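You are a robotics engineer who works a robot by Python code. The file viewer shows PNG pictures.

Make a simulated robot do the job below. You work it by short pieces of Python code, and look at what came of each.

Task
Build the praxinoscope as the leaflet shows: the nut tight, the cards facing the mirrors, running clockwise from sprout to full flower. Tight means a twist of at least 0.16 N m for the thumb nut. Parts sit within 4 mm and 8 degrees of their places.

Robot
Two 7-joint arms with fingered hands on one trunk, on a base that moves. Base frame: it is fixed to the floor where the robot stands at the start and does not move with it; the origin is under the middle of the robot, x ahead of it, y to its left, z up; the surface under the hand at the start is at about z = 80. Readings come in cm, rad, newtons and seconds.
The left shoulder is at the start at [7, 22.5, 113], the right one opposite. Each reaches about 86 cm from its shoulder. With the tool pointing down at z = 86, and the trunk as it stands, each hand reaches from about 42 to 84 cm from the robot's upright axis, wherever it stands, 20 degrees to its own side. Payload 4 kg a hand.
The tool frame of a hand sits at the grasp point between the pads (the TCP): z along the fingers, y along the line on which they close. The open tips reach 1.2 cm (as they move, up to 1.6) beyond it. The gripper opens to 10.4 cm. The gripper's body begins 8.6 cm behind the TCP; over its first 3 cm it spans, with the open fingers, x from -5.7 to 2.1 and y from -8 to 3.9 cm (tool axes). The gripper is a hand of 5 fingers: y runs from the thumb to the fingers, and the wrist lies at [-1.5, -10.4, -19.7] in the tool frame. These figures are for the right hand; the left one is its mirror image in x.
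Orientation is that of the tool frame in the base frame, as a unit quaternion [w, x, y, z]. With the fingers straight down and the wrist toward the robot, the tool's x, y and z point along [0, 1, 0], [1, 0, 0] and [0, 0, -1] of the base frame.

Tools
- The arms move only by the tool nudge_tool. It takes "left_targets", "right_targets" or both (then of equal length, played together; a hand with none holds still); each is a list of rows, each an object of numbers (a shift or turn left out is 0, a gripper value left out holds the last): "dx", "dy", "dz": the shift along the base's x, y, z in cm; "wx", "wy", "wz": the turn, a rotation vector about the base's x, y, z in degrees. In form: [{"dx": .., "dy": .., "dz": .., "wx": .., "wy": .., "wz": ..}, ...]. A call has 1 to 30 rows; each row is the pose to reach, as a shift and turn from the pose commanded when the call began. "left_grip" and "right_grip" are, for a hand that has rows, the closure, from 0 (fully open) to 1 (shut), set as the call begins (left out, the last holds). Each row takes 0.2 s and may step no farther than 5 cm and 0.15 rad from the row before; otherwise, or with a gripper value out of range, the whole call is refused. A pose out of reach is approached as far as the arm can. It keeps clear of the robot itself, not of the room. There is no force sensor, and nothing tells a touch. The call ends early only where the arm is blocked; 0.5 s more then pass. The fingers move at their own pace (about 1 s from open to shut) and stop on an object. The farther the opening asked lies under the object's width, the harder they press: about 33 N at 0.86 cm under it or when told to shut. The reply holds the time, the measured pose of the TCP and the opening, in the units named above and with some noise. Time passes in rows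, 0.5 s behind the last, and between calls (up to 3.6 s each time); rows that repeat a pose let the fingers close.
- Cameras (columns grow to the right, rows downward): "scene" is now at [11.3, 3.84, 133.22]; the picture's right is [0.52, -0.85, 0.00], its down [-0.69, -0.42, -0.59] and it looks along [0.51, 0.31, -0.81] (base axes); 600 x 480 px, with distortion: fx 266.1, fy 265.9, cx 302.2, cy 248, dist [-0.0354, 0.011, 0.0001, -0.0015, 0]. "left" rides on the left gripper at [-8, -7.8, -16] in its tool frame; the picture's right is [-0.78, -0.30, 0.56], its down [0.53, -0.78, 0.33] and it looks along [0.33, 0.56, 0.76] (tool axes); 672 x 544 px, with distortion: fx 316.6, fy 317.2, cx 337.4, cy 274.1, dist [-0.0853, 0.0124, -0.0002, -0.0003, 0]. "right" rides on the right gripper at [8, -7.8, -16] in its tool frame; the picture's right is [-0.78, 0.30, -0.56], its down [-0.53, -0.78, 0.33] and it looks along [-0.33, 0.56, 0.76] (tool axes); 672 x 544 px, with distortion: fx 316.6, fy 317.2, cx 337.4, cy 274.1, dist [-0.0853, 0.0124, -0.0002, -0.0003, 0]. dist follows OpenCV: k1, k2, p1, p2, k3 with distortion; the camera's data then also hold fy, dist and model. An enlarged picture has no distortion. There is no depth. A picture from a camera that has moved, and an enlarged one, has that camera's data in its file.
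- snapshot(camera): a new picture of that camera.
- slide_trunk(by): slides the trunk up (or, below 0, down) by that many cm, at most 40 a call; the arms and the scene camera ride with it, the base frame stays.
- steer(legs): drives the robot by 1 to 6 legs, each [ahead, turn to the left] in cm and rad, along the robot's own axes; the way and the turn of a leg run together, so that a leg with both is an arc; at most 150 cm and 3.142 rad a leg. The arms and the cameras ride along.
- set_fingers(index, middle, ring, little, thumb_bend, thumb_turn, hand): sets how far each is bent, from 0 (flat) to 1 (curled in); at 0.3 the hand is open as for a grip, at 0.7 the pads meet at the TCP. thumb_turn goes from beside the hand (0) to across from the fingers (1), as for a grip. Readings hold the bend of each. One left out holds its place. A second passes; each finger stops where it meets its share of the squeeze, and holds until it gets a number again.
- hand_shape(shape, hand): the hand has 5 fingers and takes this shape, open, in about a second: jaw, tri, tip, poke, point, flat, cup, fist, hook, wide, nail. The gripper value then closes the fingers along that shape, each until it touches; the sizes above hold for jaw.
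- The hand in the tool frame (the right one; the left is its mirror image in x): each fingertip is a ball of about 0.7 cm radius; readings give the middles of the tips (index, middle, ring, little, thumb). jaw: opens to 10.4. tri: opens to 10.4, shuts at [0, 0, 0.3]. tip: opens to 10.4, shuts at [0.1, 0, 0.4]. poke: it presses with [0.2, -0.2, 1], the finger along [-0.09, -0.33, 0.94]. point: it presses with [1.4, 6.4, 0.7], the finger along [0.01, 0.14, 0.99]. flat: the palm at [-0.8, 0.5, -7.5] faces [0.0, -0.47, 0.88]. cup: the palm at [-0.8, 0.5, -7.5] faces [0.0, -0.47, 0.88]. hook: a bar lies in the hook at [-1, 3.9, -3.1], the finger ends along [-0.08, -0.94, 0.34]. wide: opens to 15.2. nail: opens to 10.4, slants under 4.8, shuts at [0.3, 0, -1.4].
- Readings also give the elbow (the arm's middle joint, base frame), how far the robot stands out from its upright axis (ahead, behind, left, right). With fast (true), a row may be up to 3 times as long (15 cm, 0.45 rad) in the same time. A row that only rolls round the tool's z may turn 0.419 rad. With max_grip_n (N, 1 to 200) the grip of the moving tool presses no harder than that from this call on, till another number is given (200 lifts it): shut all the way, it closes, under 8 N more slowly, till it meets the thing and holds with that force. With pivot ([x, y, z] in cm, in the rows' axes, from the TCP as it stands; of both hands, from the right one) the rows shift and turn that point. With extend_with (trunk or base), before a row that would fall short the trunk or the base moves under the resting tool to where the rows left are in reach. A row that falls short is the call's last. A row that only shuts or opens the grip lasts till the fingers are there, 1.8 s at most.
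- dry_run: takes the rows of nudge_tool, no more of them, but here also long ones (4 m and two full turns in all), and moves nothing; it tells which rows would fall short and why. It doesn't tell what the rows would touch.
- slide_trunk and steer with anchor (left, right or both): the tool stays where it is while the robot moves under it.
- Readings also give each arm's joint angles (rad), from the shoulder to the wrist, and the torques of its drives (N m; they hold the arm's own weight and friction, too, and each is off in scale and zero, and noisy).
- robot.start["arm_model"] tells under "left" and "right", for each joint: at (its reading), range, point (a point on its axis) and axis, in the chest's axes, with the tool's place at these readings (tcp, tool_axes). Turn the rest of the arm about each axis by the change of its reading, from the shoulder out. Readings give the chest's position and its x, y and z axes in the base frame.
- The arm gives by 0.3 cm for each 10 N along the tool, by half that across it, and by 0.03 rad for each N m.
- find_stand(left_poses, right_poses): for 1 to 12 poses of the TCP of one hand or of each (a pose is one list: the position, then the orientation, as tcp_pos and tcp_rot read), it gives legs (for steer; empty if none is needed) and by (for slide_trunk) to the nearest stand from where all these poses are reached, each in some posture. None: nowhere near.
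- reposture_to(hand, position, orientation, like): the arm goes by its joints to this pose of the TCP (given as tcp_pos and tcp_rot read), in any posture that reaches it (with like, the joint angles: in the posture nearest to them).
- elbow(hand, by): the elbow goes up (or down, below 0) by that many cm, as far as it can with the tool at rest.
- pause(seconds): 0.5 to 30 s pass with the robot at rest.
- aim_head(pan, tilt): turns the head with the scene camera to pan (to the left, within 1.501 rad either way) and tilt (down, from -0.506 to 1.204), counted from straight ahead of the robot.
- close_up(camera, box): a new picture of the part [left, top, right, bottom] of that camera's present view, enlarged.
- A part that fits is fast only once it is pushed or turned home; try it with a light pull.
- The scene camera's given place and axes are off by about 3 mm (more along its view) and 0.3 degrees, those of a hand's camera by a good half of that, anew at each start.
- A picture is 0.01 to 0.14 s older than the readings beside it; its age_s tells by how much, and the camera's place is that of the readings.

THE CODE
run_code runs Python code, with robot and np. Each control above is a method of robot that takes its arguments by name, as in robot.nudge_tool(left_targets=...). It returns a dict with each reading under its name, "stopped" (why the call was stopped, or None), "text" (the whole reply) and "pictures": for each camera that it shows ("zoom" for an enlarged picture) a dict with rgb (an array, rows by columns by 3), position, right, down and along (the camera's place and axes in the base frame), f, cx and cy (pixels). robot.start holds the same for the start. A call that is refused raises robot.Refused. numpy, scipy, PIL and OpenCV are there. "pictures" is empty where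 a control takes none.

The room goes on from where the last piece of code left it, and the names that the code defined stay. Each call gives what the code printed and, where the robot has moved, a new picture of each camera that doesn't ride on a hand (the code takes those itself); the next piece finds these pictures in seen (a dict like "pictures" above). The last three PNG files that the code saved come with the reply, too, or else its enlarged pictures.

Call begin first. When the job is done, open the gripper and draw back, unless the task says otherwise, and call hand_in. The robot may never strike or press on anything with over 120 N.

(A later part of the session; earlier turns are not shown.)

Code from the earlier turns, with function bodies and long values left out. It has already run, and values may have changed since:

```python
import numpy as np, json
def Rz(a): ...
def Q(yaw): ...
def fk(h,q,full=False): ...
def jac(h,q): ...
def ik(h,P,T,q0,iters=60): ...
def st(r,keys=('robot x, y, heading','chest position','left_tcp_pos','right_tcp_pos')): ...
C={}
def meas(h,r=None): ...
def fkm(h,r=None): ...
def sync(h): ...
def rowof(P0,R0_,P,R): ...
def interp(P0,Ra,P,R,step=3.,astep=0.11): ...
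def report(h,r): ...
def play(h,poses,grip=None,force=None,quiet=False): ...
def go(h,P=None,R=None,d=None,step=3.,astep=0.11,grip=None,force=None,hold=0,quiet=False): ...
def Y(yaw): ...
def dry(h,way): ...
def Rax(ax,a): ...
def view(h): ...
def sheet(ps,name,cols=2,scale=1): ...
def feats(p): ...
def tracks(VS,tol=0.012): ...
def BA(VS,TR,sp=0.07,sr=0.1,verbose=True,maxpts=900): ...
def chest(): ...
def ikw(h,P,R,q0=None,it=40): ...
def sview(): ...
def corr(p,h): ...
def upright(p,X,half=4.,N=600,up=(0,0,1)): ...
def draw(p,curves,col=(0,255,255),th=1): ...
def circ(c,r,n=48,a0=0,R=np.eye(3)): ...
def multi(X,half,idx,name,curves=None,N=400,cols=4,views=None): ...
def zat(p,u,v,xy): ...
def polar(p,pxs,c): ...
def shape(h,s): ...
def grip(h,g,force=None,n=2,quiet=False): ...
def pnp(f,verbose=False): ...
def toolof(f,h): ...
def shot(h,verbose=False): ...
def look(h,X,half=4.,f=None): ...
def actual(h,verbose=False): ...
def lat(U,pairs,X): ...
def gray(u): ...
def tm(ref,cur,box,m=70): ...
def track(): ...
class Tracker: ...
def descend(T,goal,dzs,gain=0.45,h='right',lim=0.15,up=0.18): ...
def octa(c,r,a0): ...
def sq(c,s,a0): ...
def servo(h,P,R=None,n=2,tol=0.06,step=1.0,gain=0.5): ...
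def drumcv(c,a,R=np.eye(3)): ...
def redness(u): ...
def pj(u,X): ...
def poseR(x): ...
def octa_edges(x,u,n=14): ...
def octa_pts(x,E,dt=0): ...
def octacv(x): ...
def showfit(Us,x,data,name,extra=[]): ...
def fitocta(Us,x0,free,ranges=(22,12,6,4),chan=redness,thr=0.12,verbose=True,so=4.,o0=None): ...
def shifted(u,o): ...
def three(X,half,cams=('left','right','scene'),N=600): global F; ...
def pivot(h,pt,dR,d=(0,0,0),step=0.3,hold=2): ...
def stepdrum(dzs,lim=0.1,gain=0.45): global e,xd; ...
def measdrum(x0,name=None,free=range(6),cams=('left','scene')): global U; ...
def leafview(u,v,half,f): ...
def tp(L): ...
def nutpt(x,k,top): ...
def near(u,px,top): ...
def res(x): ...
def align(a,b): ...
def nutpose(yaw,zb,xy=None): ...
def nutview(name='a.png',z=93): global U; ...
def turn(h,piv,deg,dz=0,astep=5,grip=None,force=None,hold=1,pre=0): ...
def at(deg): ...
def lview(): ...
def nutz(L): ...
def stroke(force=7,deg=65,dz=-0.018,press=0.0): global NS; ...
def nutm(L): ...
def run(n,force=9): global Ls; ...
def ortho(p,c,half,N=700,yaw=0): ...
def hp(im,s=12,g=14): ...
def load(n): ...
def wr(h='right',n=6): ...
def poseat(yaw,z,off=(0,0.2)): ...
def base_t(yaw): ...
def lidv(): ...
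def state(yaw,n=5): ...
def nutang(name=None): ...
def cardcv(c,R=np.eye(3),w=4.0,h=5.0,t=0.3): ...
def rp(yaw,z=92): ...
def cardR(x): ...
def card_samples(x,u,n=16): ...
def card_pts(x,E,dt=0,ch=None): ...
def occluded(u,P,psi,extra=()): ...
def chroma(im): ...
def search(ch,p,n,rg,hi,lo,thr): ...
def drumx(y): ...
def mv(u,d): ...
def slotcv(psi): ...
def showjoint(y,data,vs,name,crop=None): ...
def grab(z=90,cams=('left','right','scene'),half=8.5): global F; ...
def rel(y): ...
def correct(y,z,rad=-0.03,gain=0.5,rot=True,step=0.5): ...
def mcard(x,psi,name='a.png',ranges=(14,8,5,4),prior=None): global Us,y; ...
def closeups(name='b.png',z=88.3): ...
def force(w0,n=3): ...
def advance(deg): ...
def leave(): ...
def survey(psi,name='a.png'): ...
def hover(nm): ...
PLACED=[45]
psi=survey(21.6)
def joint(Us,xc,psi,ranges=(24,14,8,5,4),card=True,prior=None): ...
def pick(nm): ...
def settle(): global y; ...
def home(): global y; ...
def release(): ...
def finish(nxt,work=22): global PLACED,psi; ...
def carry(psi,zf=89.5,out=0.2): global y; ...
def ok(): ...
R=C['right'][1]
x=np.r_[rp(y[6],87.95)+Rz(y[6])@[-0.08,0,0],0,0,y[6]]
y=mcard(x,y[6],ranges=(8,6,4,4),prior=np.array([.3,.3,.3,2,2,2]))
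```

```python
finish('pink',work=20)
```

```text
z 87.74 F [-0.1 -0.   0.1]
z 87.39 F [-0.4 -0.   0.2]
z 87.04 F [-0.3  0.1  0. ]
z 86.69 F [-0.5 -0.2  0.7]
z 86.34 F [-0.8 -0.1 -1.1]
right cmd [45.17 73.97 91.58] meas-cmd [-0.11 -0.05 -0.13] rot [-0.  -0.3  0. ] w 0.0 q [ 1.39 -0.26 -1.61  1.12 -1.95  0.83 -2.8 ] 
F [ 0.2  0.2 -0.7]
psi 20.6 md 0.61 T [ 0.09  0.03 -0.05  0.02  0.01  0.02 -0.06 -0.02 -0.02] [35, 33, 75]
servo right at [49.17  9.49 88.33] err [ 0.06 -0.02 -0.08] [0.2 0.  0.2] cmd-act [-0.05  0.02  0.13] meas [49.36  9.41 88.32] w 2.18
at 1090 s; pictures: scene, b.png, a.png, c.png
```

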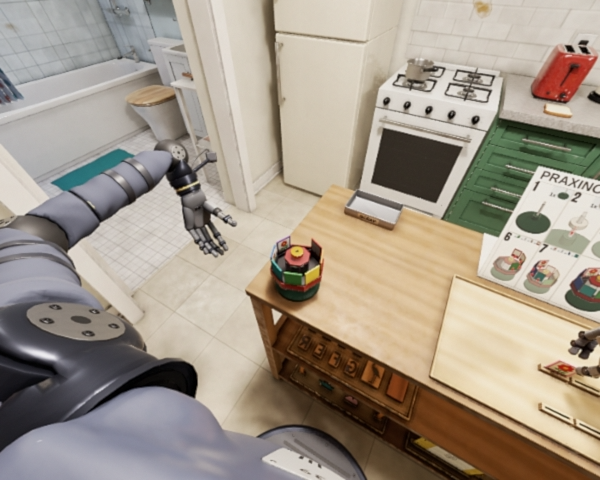

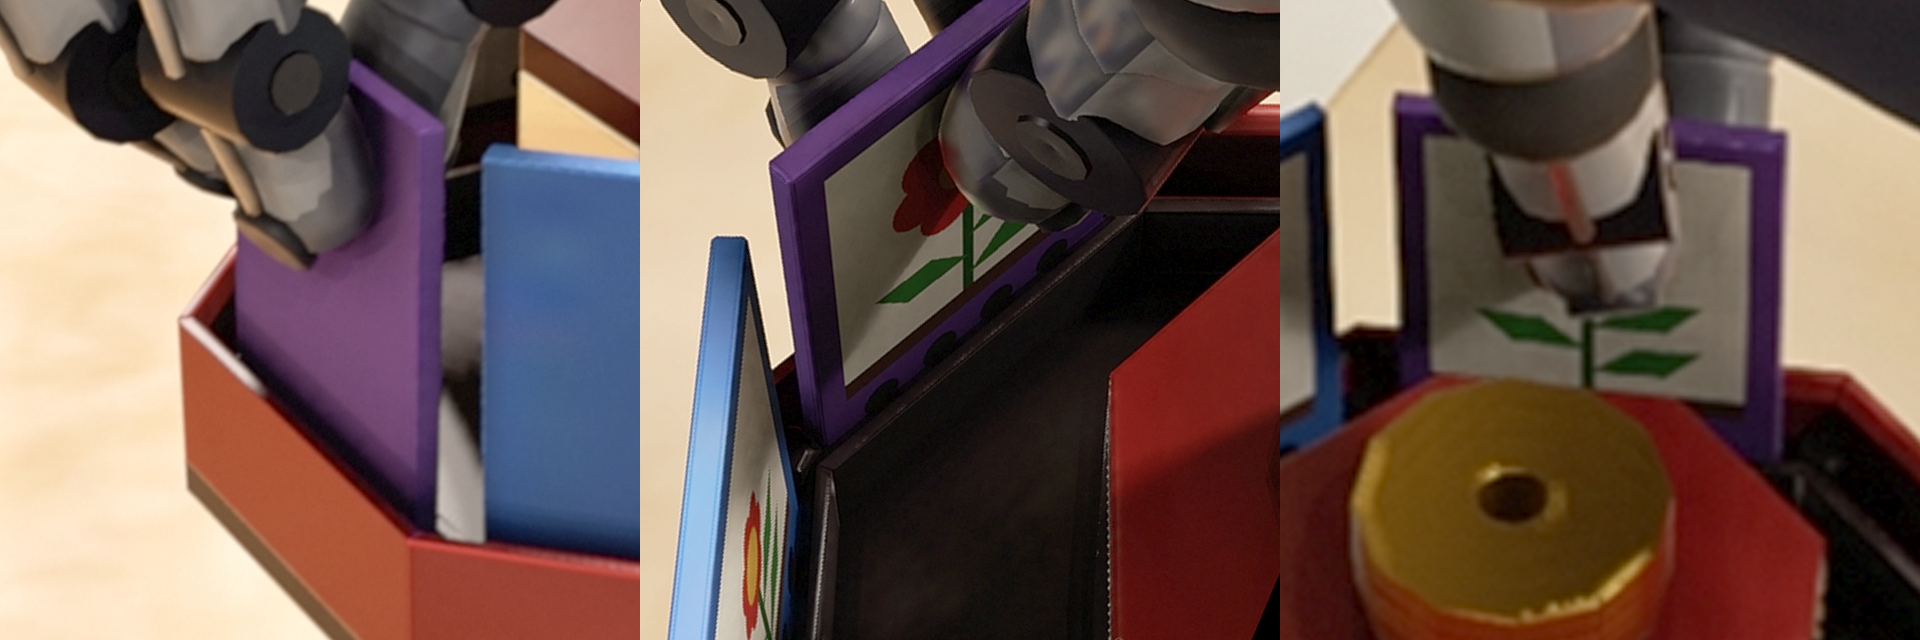

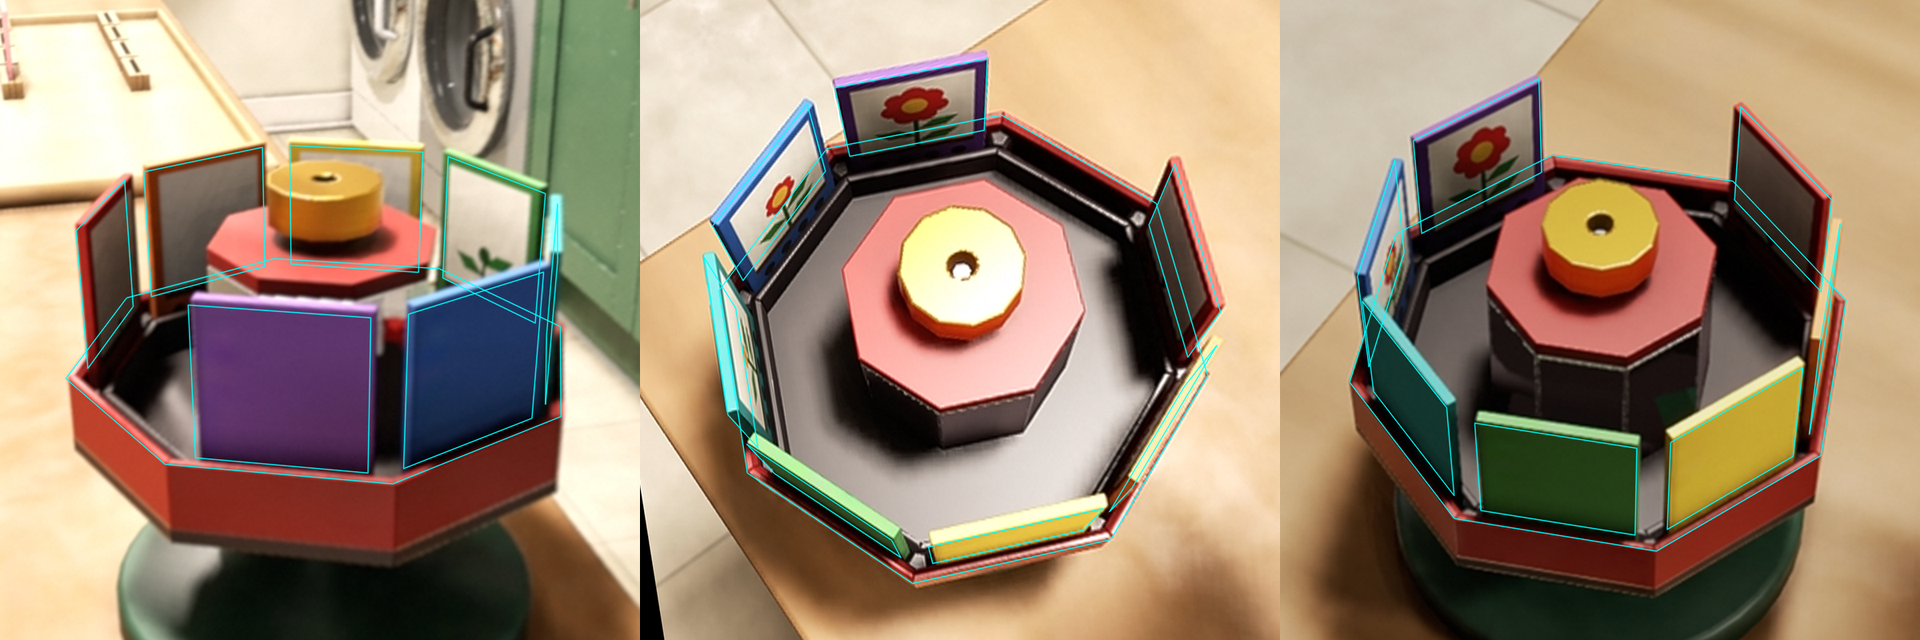

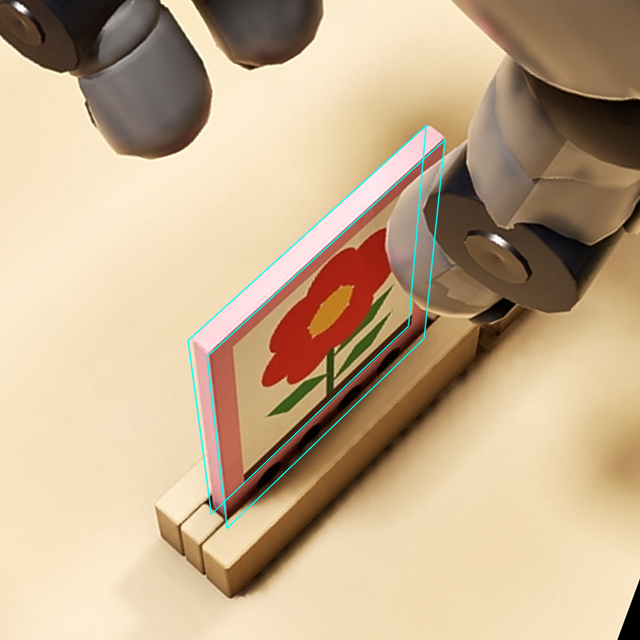

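```python
pick('pink'); carry(psi,zf=92.7)
```

```text
servo right at [49.2   9.42 85.68] err [0.03 0.05 0.02] [ 0.2 -0.   0.2] cmd-act [0.01 0.01 0.13] meas [49.23  9.44 85.75] w 2.18
grip 1.0 w 0.01 bend [0.7, 0.7, 1.0, 1.0, 0.69, 1.0] tips [[0.78, 0.57, 0.44], [-0.8, 0.47, 0.38], [-2.45, -0.72, -6.4], [-3.64, -0.71, -6.92], [0.01, -0.71, 0.21]]
rel [ 0.25  0.03 92.57 -2.65  0.65 -5.07] psi 20.4 miss [ 0.05  0.03 -0.13] md 0.92 n [(34, 44), (14, 36), (58, 34)] T [ 0.11  0.08 -0.04 -0.02  0.06 -0.06 -0.09  0.02 -0.03]
rel [ 0.26  0.03 92.56 -2.77  0.68 -5.03] psi 20.3 miss [ 0.01 -0.01 -0.01] md 0.93 n [(34, 45), (14, 37), (58, 34)] T [ 0.12  0.08 -0.04 -0.03  0.07 -0.07 -0.09  0.02 -0.02]
at 1105 s; pictures: scene, c.png, a.png
```

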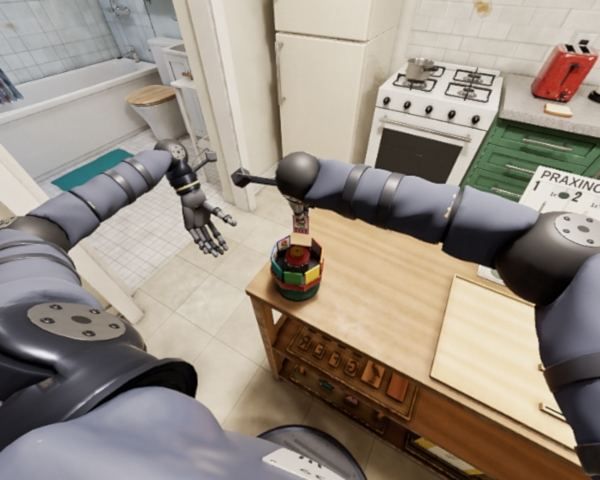

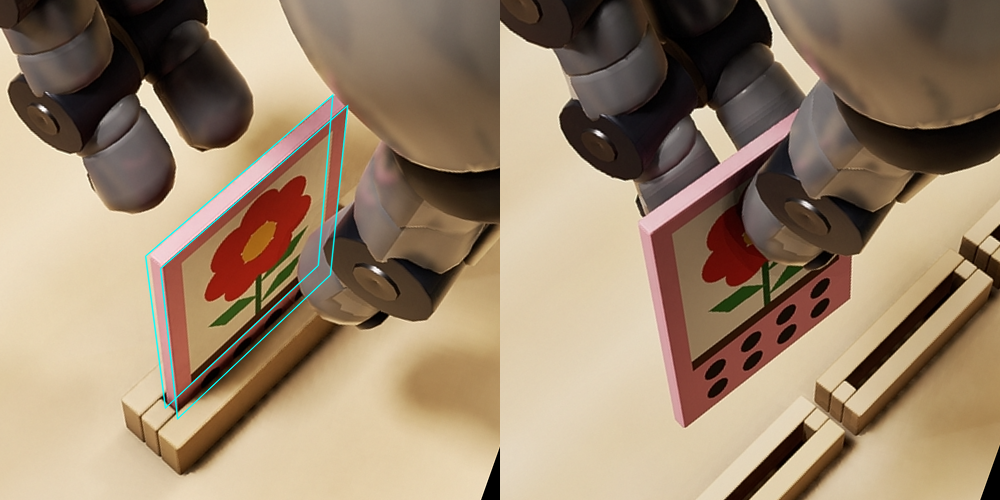

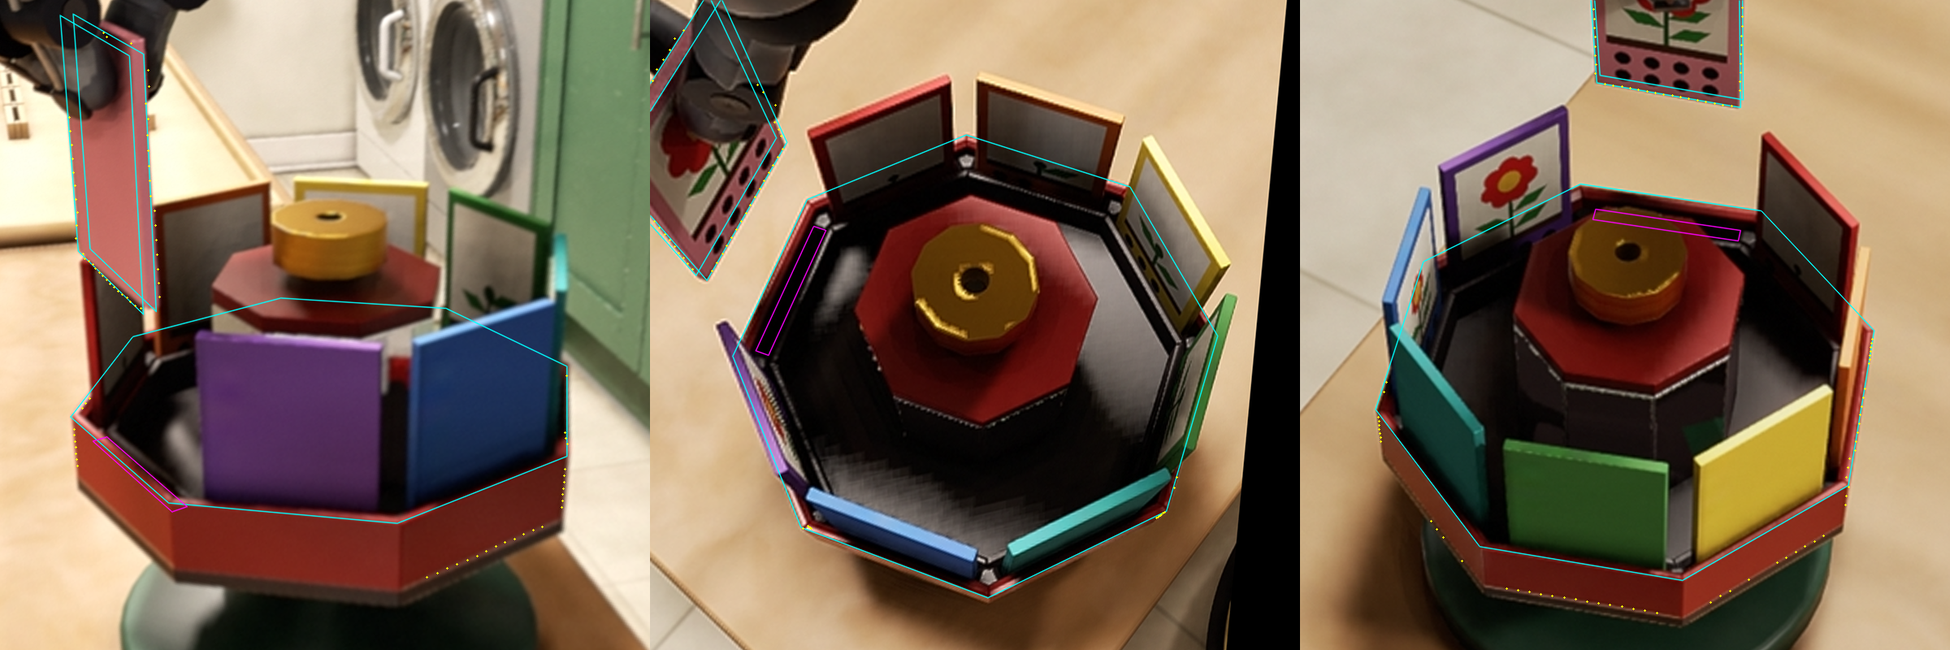

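```python
x=correct(y,90.2,rad=0.2,rot=False); x[3:5]*=0.3
y=mcard(x,y[6],ranges=(18,14,10,8,5,4),prior=np.array([.3,.3,.3,2.5,2.5,2.5]))
```

```text
rel [ 0.26  0.11 90.28 -1.06  0.42 -2.52] psi 20.4 miss [-0.01  0.11  0.08] md 0.93 n [(35, 40), (17, 48), (62, 50)] T [ 0.12  0.08 -0.03 -0.02  0.12 -0.07 -0.09  0.03 -0.02]
at 1107 s; pictures: scene, a.png
```

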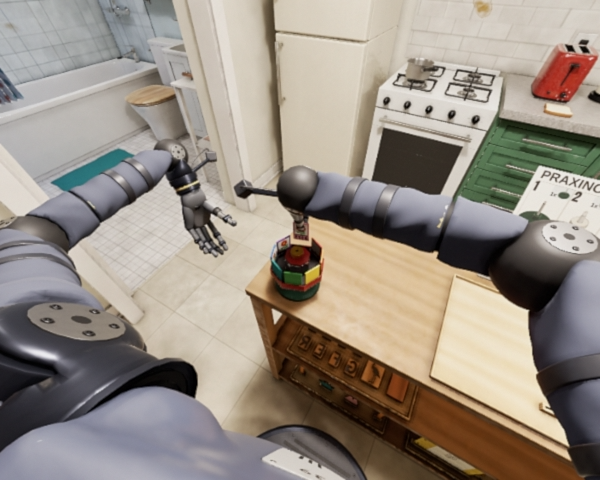

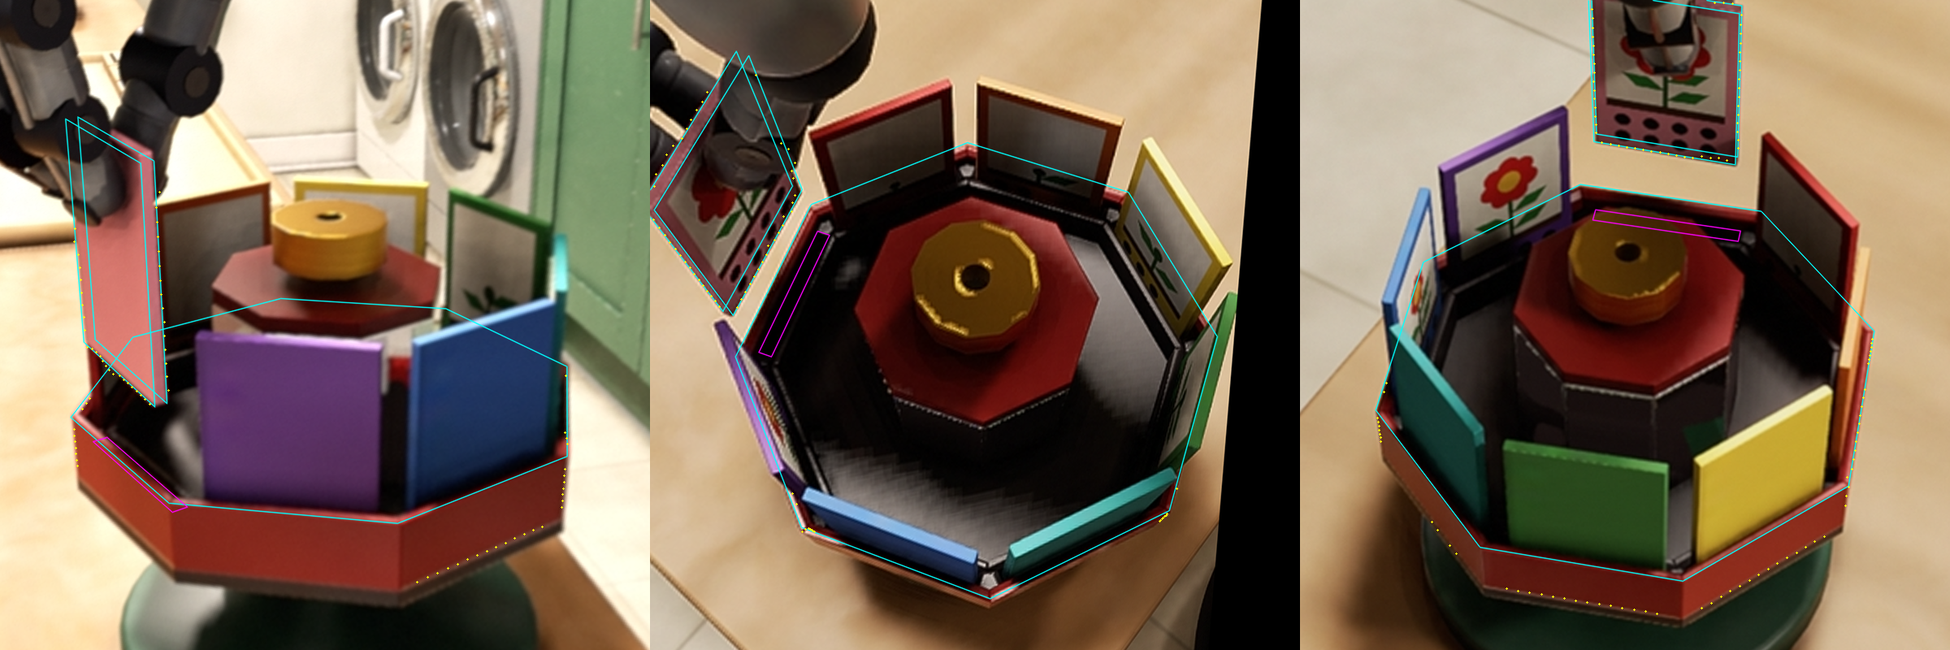

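```python
x=correct(y,89.1); y=mcard(x,y[6],None); settle()
```

```text
rel [ 0.06  0.   89.01 -0.54 -0.19  0.67] psi 20.0 miss [ 0.02 -0.08 -0.09] md 0.68 n [(34, 42), (16, 42), (58, 52)] T [ 0.14  0.07 -0.03 -0.03  0.   -0.04 -0.1   0.03 -0.02]
rel [-0.13 -0.05 88.67  0.77  2.05  0.12] psi 20.5 miss [-0.13 -0.04 -0.03] md 1.07 n [(34, 41), (16, 43), (53, 52)] T [ 0.09  0.06 -0.06 -0.02  0.06 -0.03 -0.1   0.01 -0.03]
rel [-0.09 -0.08 88.31  0.05  0.06 -1.18] psi 20.6 miss [ 0.01 -0.05 -0.04] md 0.99 n [(36, 42), (13, 49), (59, 38)] T [ 0.09  0.05 -0.05 -0.01  0.08 -0.06 -0.1   0.03 -0.02]
rel [ 0.01 -0.05 87.75  0.23  0.34 -1.19] psi 20.5 miss [ 0.05 -0.   -0.05] md 0.81 n [(36, 19), (16, 50), (56, 39)] T [ 0.08  0.05 -0.06  0.    0.04 -0.03 -0.08  0.01 -0.01]
at 1112 s; pictures: scene, a.png, b.png
```

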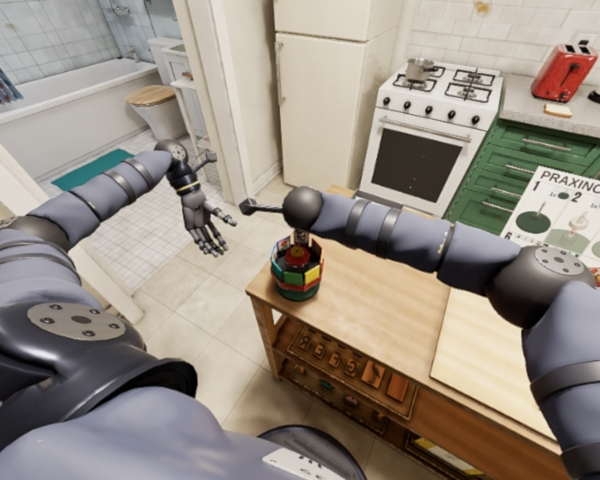

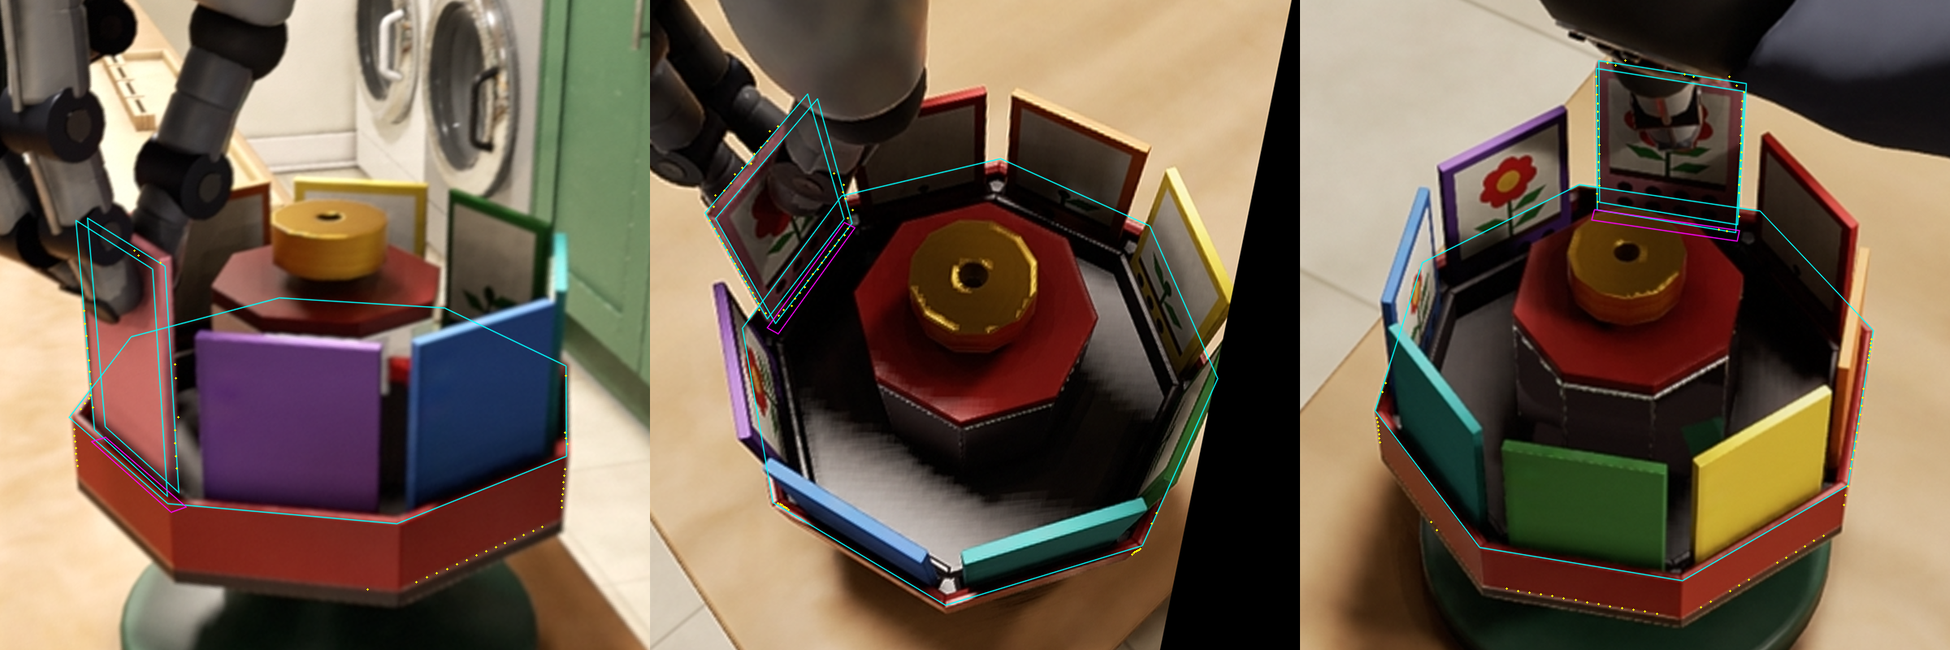

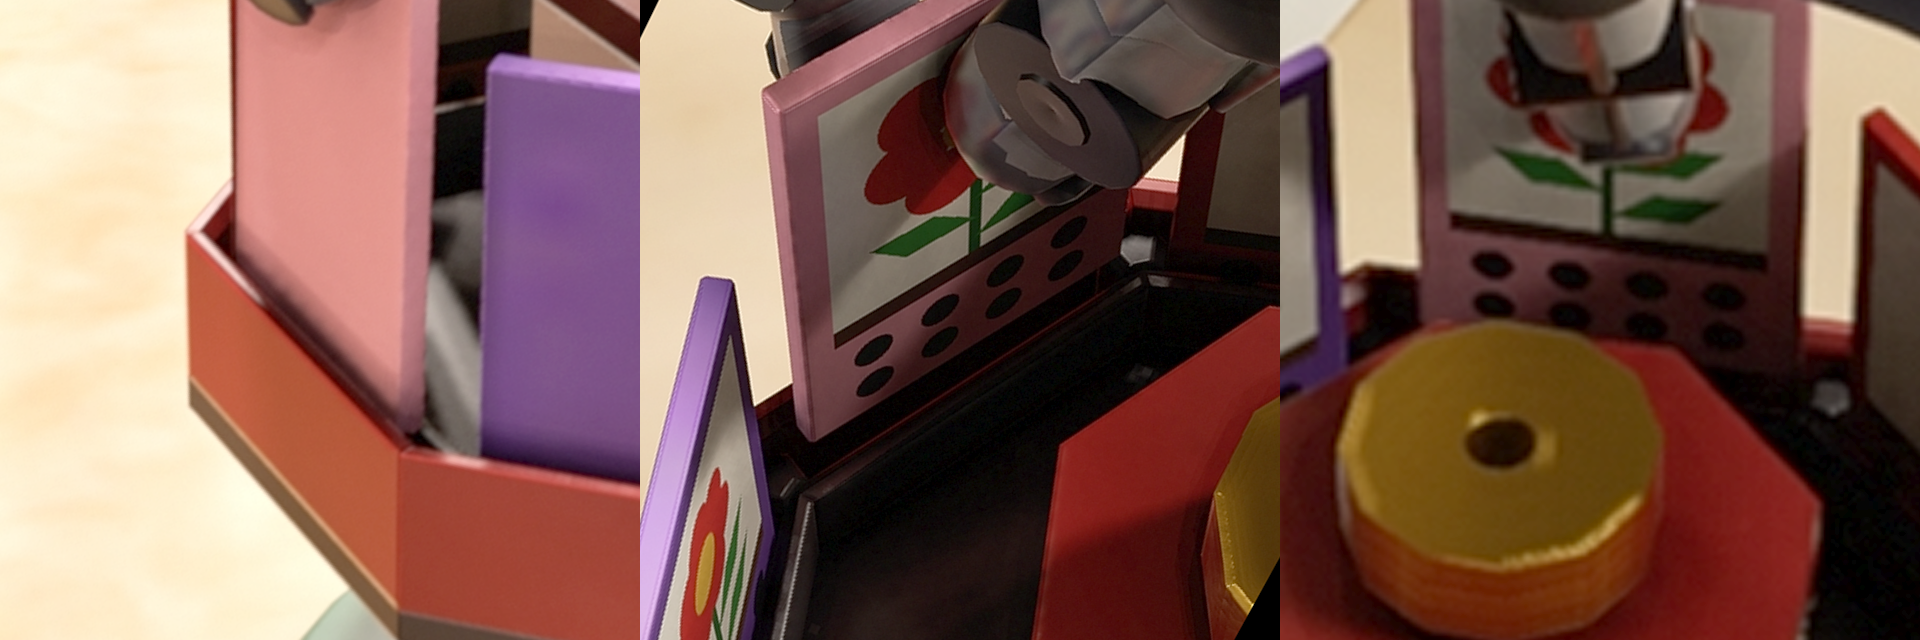

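```python
x=np.r_[rp(y[6],88.05)+Rz(y[6])@[-0.06,0,0],0,0,y[6]]
y=mcard(x,y[6],ranges=(8,6,4,4),prior=np.array([.3,.3,.3,2,2,2]))
r_=rel(y); print(C['right'][0])
if abs(r_[0])<0.13 and abs(r_[1])<0.15:
    z=home(); print(z, C['right'][0])
```

```text
rel [-0.1  -0.06 88.03  0.2   0.34  0.65] psi 20.7 miss [-0.02 -0.05 -0.02] md 0.75 n [(33, 28), (13, 47), (53, 37)] T [ 0.05  0.03 -0.09  0.03 -0.02  0.04 -0.08  0.01 -0.03]
[48.126 70.523 93.226]
z 87.68 F [-0.3  0.1 -0.3]
z 87.33 F [-1.6 -0.1  1. ]
z 86.98 F [-1.5 -0.2  1.2]
z 86.63 F [-1.8 -0.4  1. ]
z 86.30 F [-1.8 -0.5 -0.3]
86.3 [48.153 70.56  91.498]
at 1126 s; pictures: scene, a.png, b.png
```

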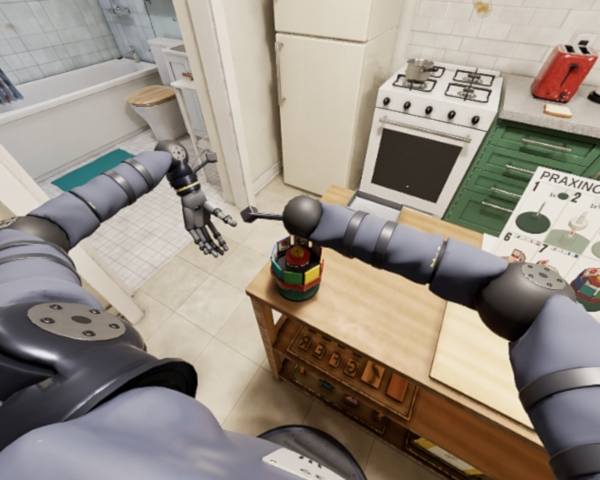

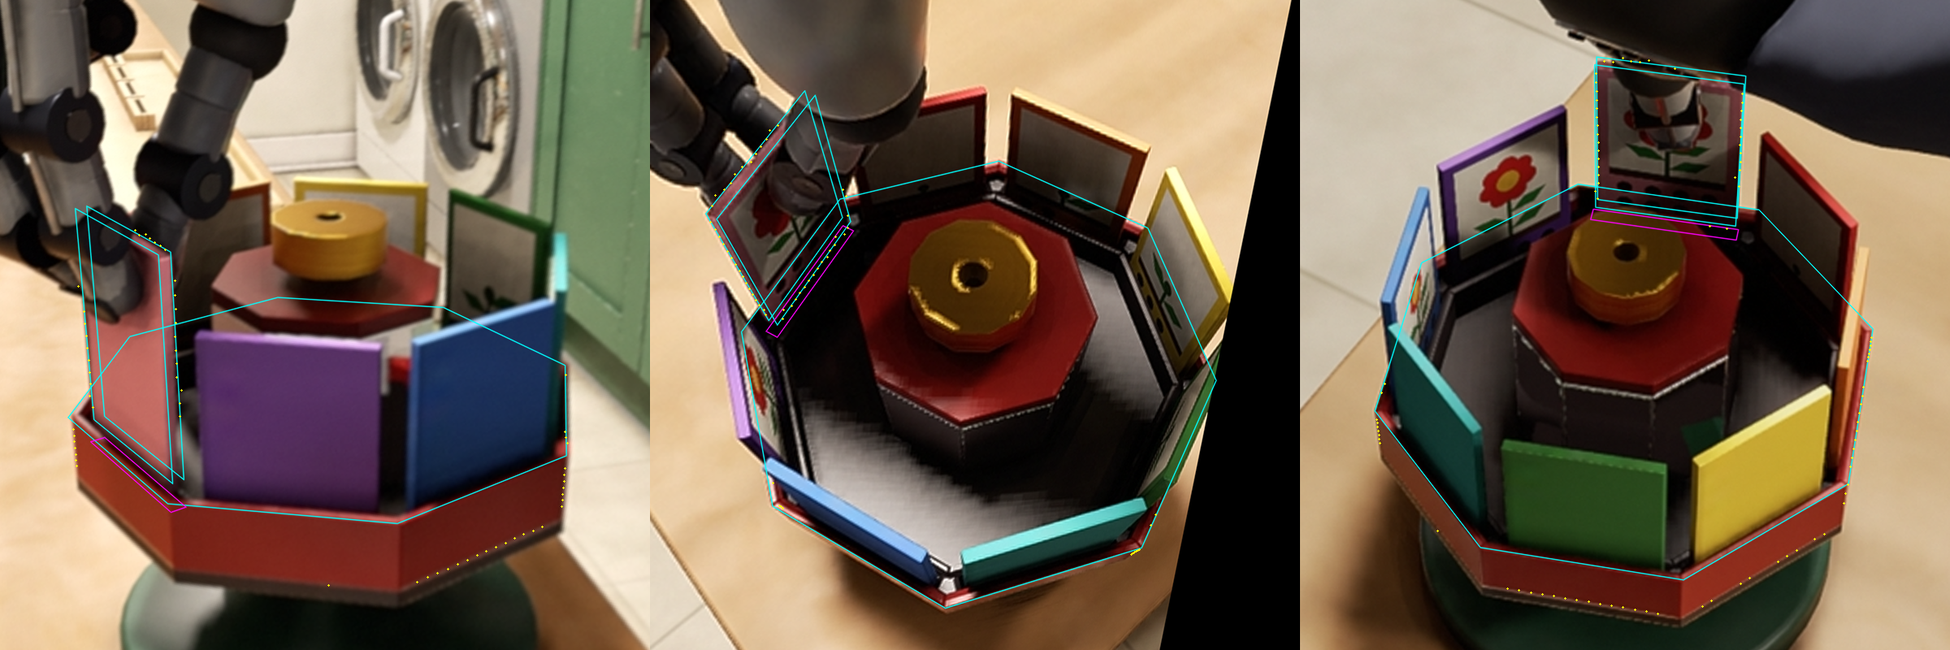

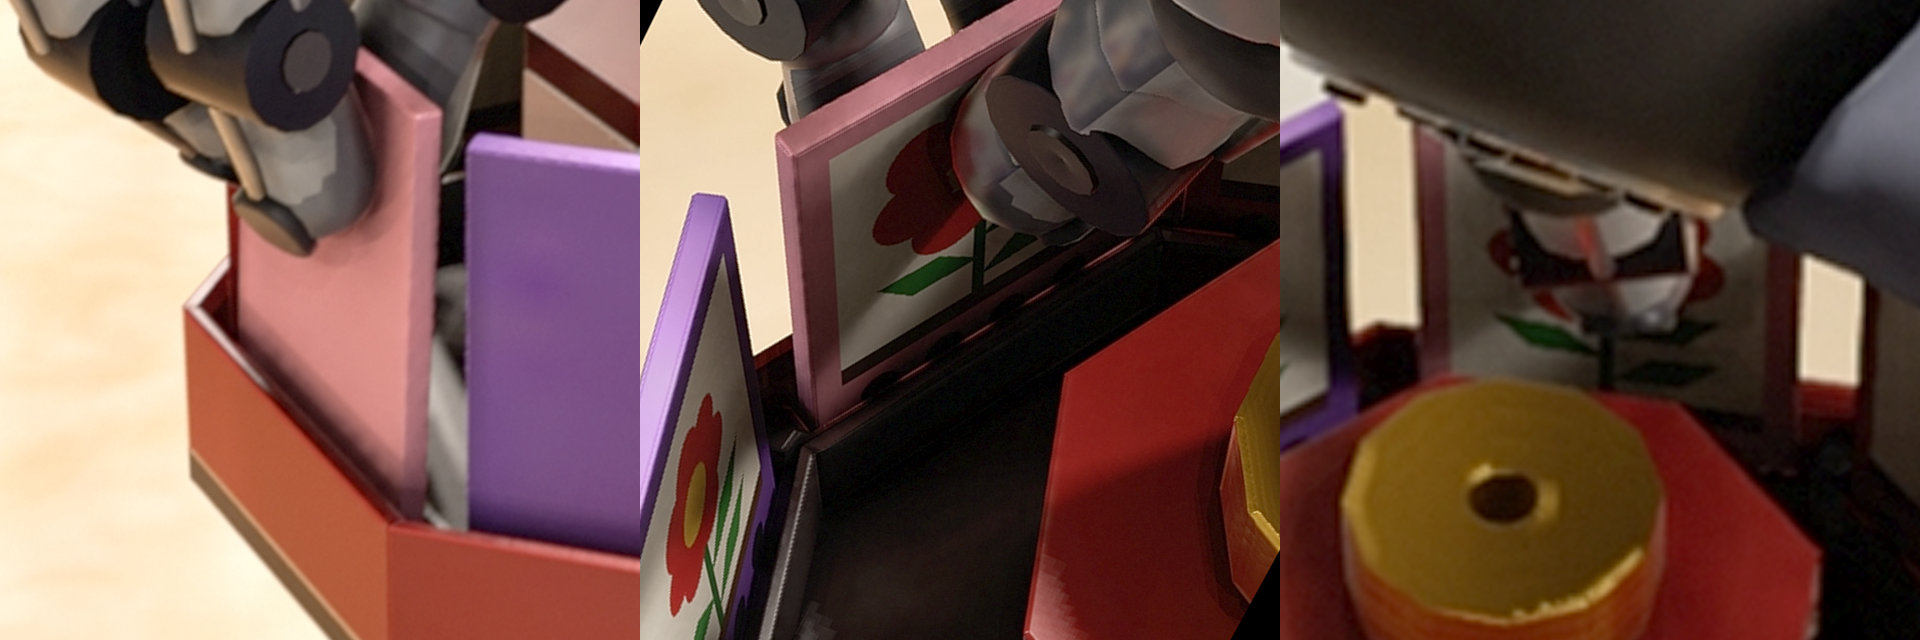

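```python
release(); PLACED=PLACED+[0]; psi=survey(y[6]-1); print(PLACED)
```

```text
F [0.3 0.2 0.3]
psi 20.3 md 0.55 T [ 0.07  0.06 -0.1  -0.   -0.02 -0.01 -0.11 -0.01 -0.04] [35, 27, 56]
[315, 270, 225, 180, 135, 90, 45, 0]
at 1136 s; pictures: scene, a.png
```

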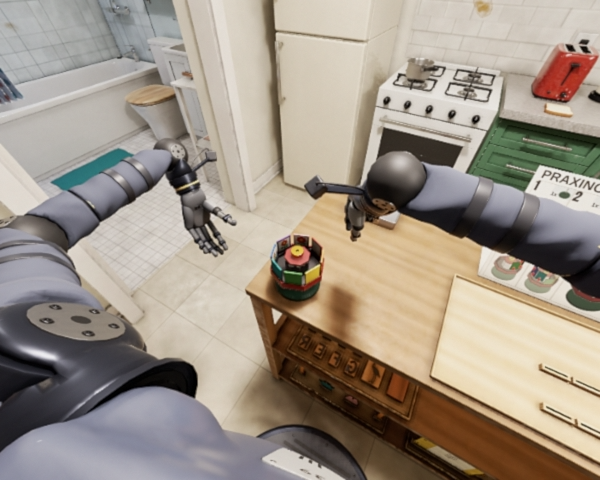

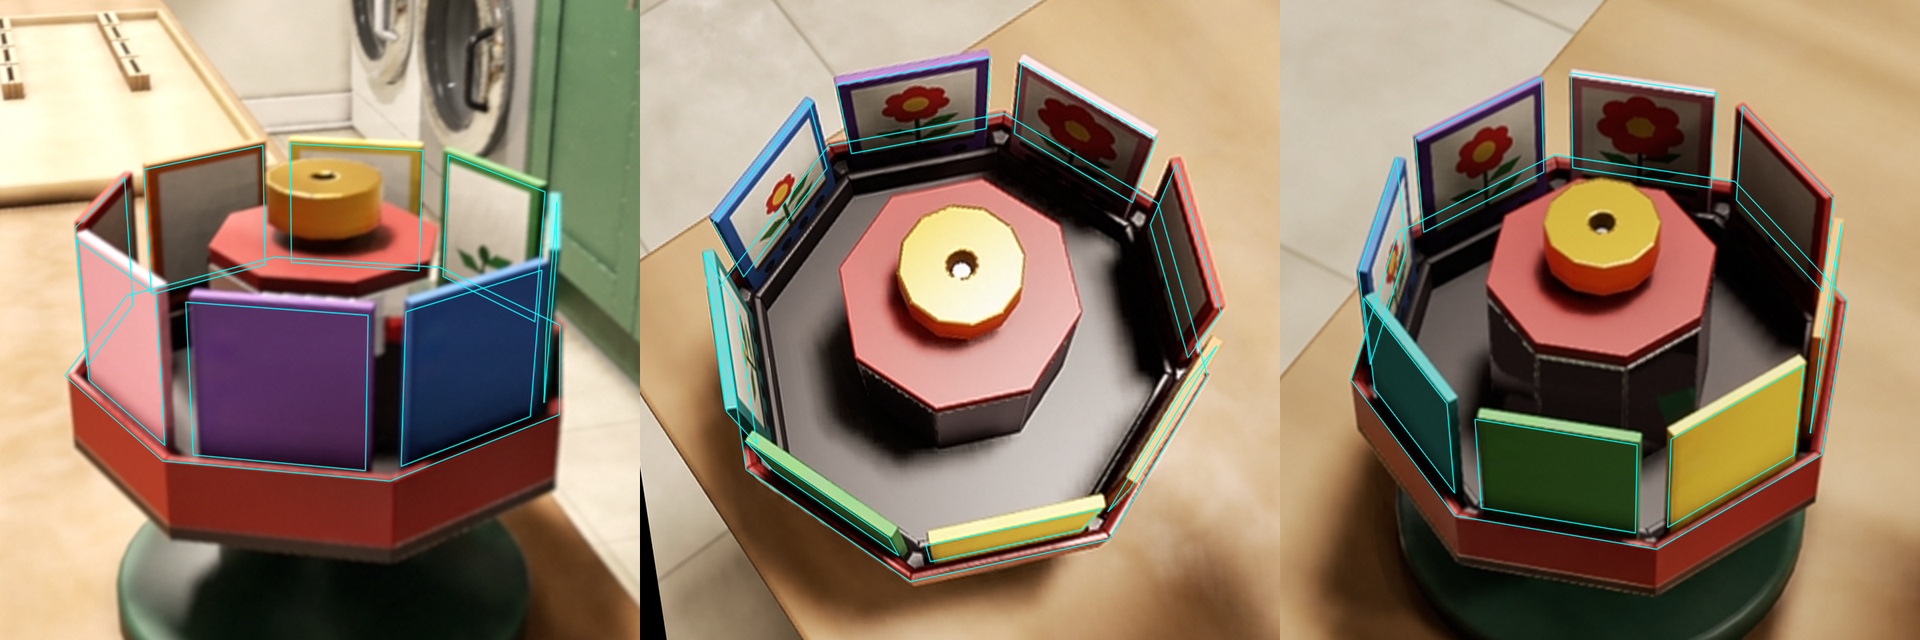

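```python
go('right',[42,20,102],5,hold=2)
r=robot.aim_head(pan=-0.25,tilt=0.6)
p=robot.snapshot(camera='scene')['pictures']['scene']
from PIL import Image
Image.fromarray(p['rgb']).save('a.png')
```

```text
right cmd [ 42.  20. 102.] meas-cmd [-0.13  0.16 -0.05] rot [ 0.1  0.1 -0.1] w 1.4 q [ 1.59  1.27 -1.46  2.37 -2.04  1.33 -2.06]
at 1141 s; pictures: scene, a.png
```

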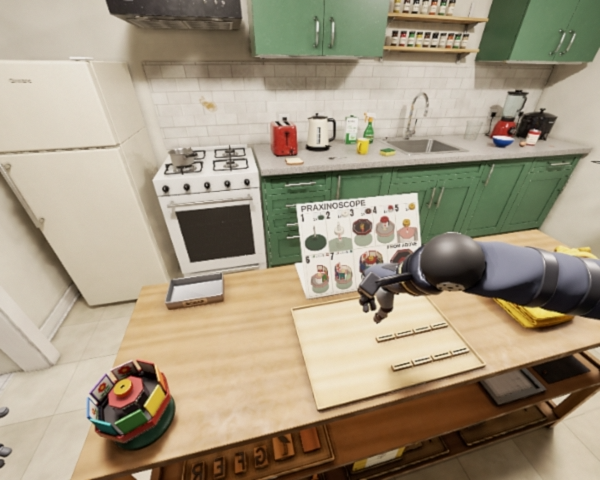

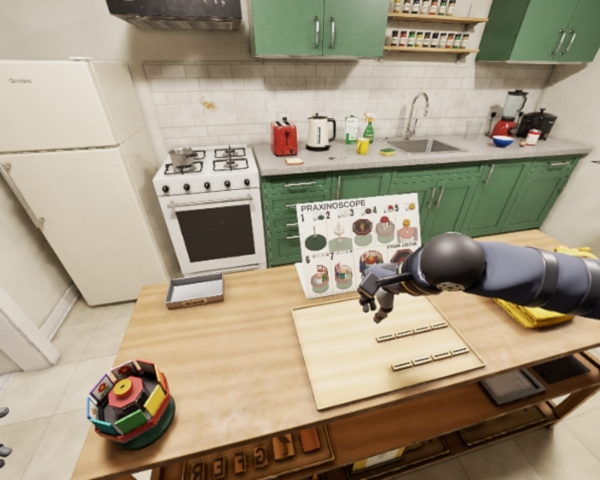

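```python
go('right',[42,0,102],0,hold=2)
grip('right',0.0)
z=robot.close_up(camera='scene',box=[288,185,438,305])['pictures']['zoom']
Image.fromarray(z['rgb']).resize((1200,960),Image.LANCZOS).save('a.png')
z=robot.close_up(camera='scene',box=[60,345,200,457])['pictures']['zoom']
Image.fromarray(z['rgb']).save('b.png')
```

```text
right cmd [ 42.   0. 102.] meas-cmd [0.17 0.09 0.17] rot [ 0.2  0.1 -0.2] w 1.4 q [ 1.51  1.7  -1.4   2.08 -1.77  1.07 -2.69] 
grip 0.0 w 10.42 bend [0.3, 0.3, 0.95, 0.96, 0.3, 0.97] tips [[0.91, 5.9, 0.21], [-0.78, 5.84, 0.37], [-2.46, -0.78, -5.57], [-3.63, -0.82, -6.23], [-0.05, -5.9, 0.21]]
at 1144 s; pictures: scene, a.png, b.png
```

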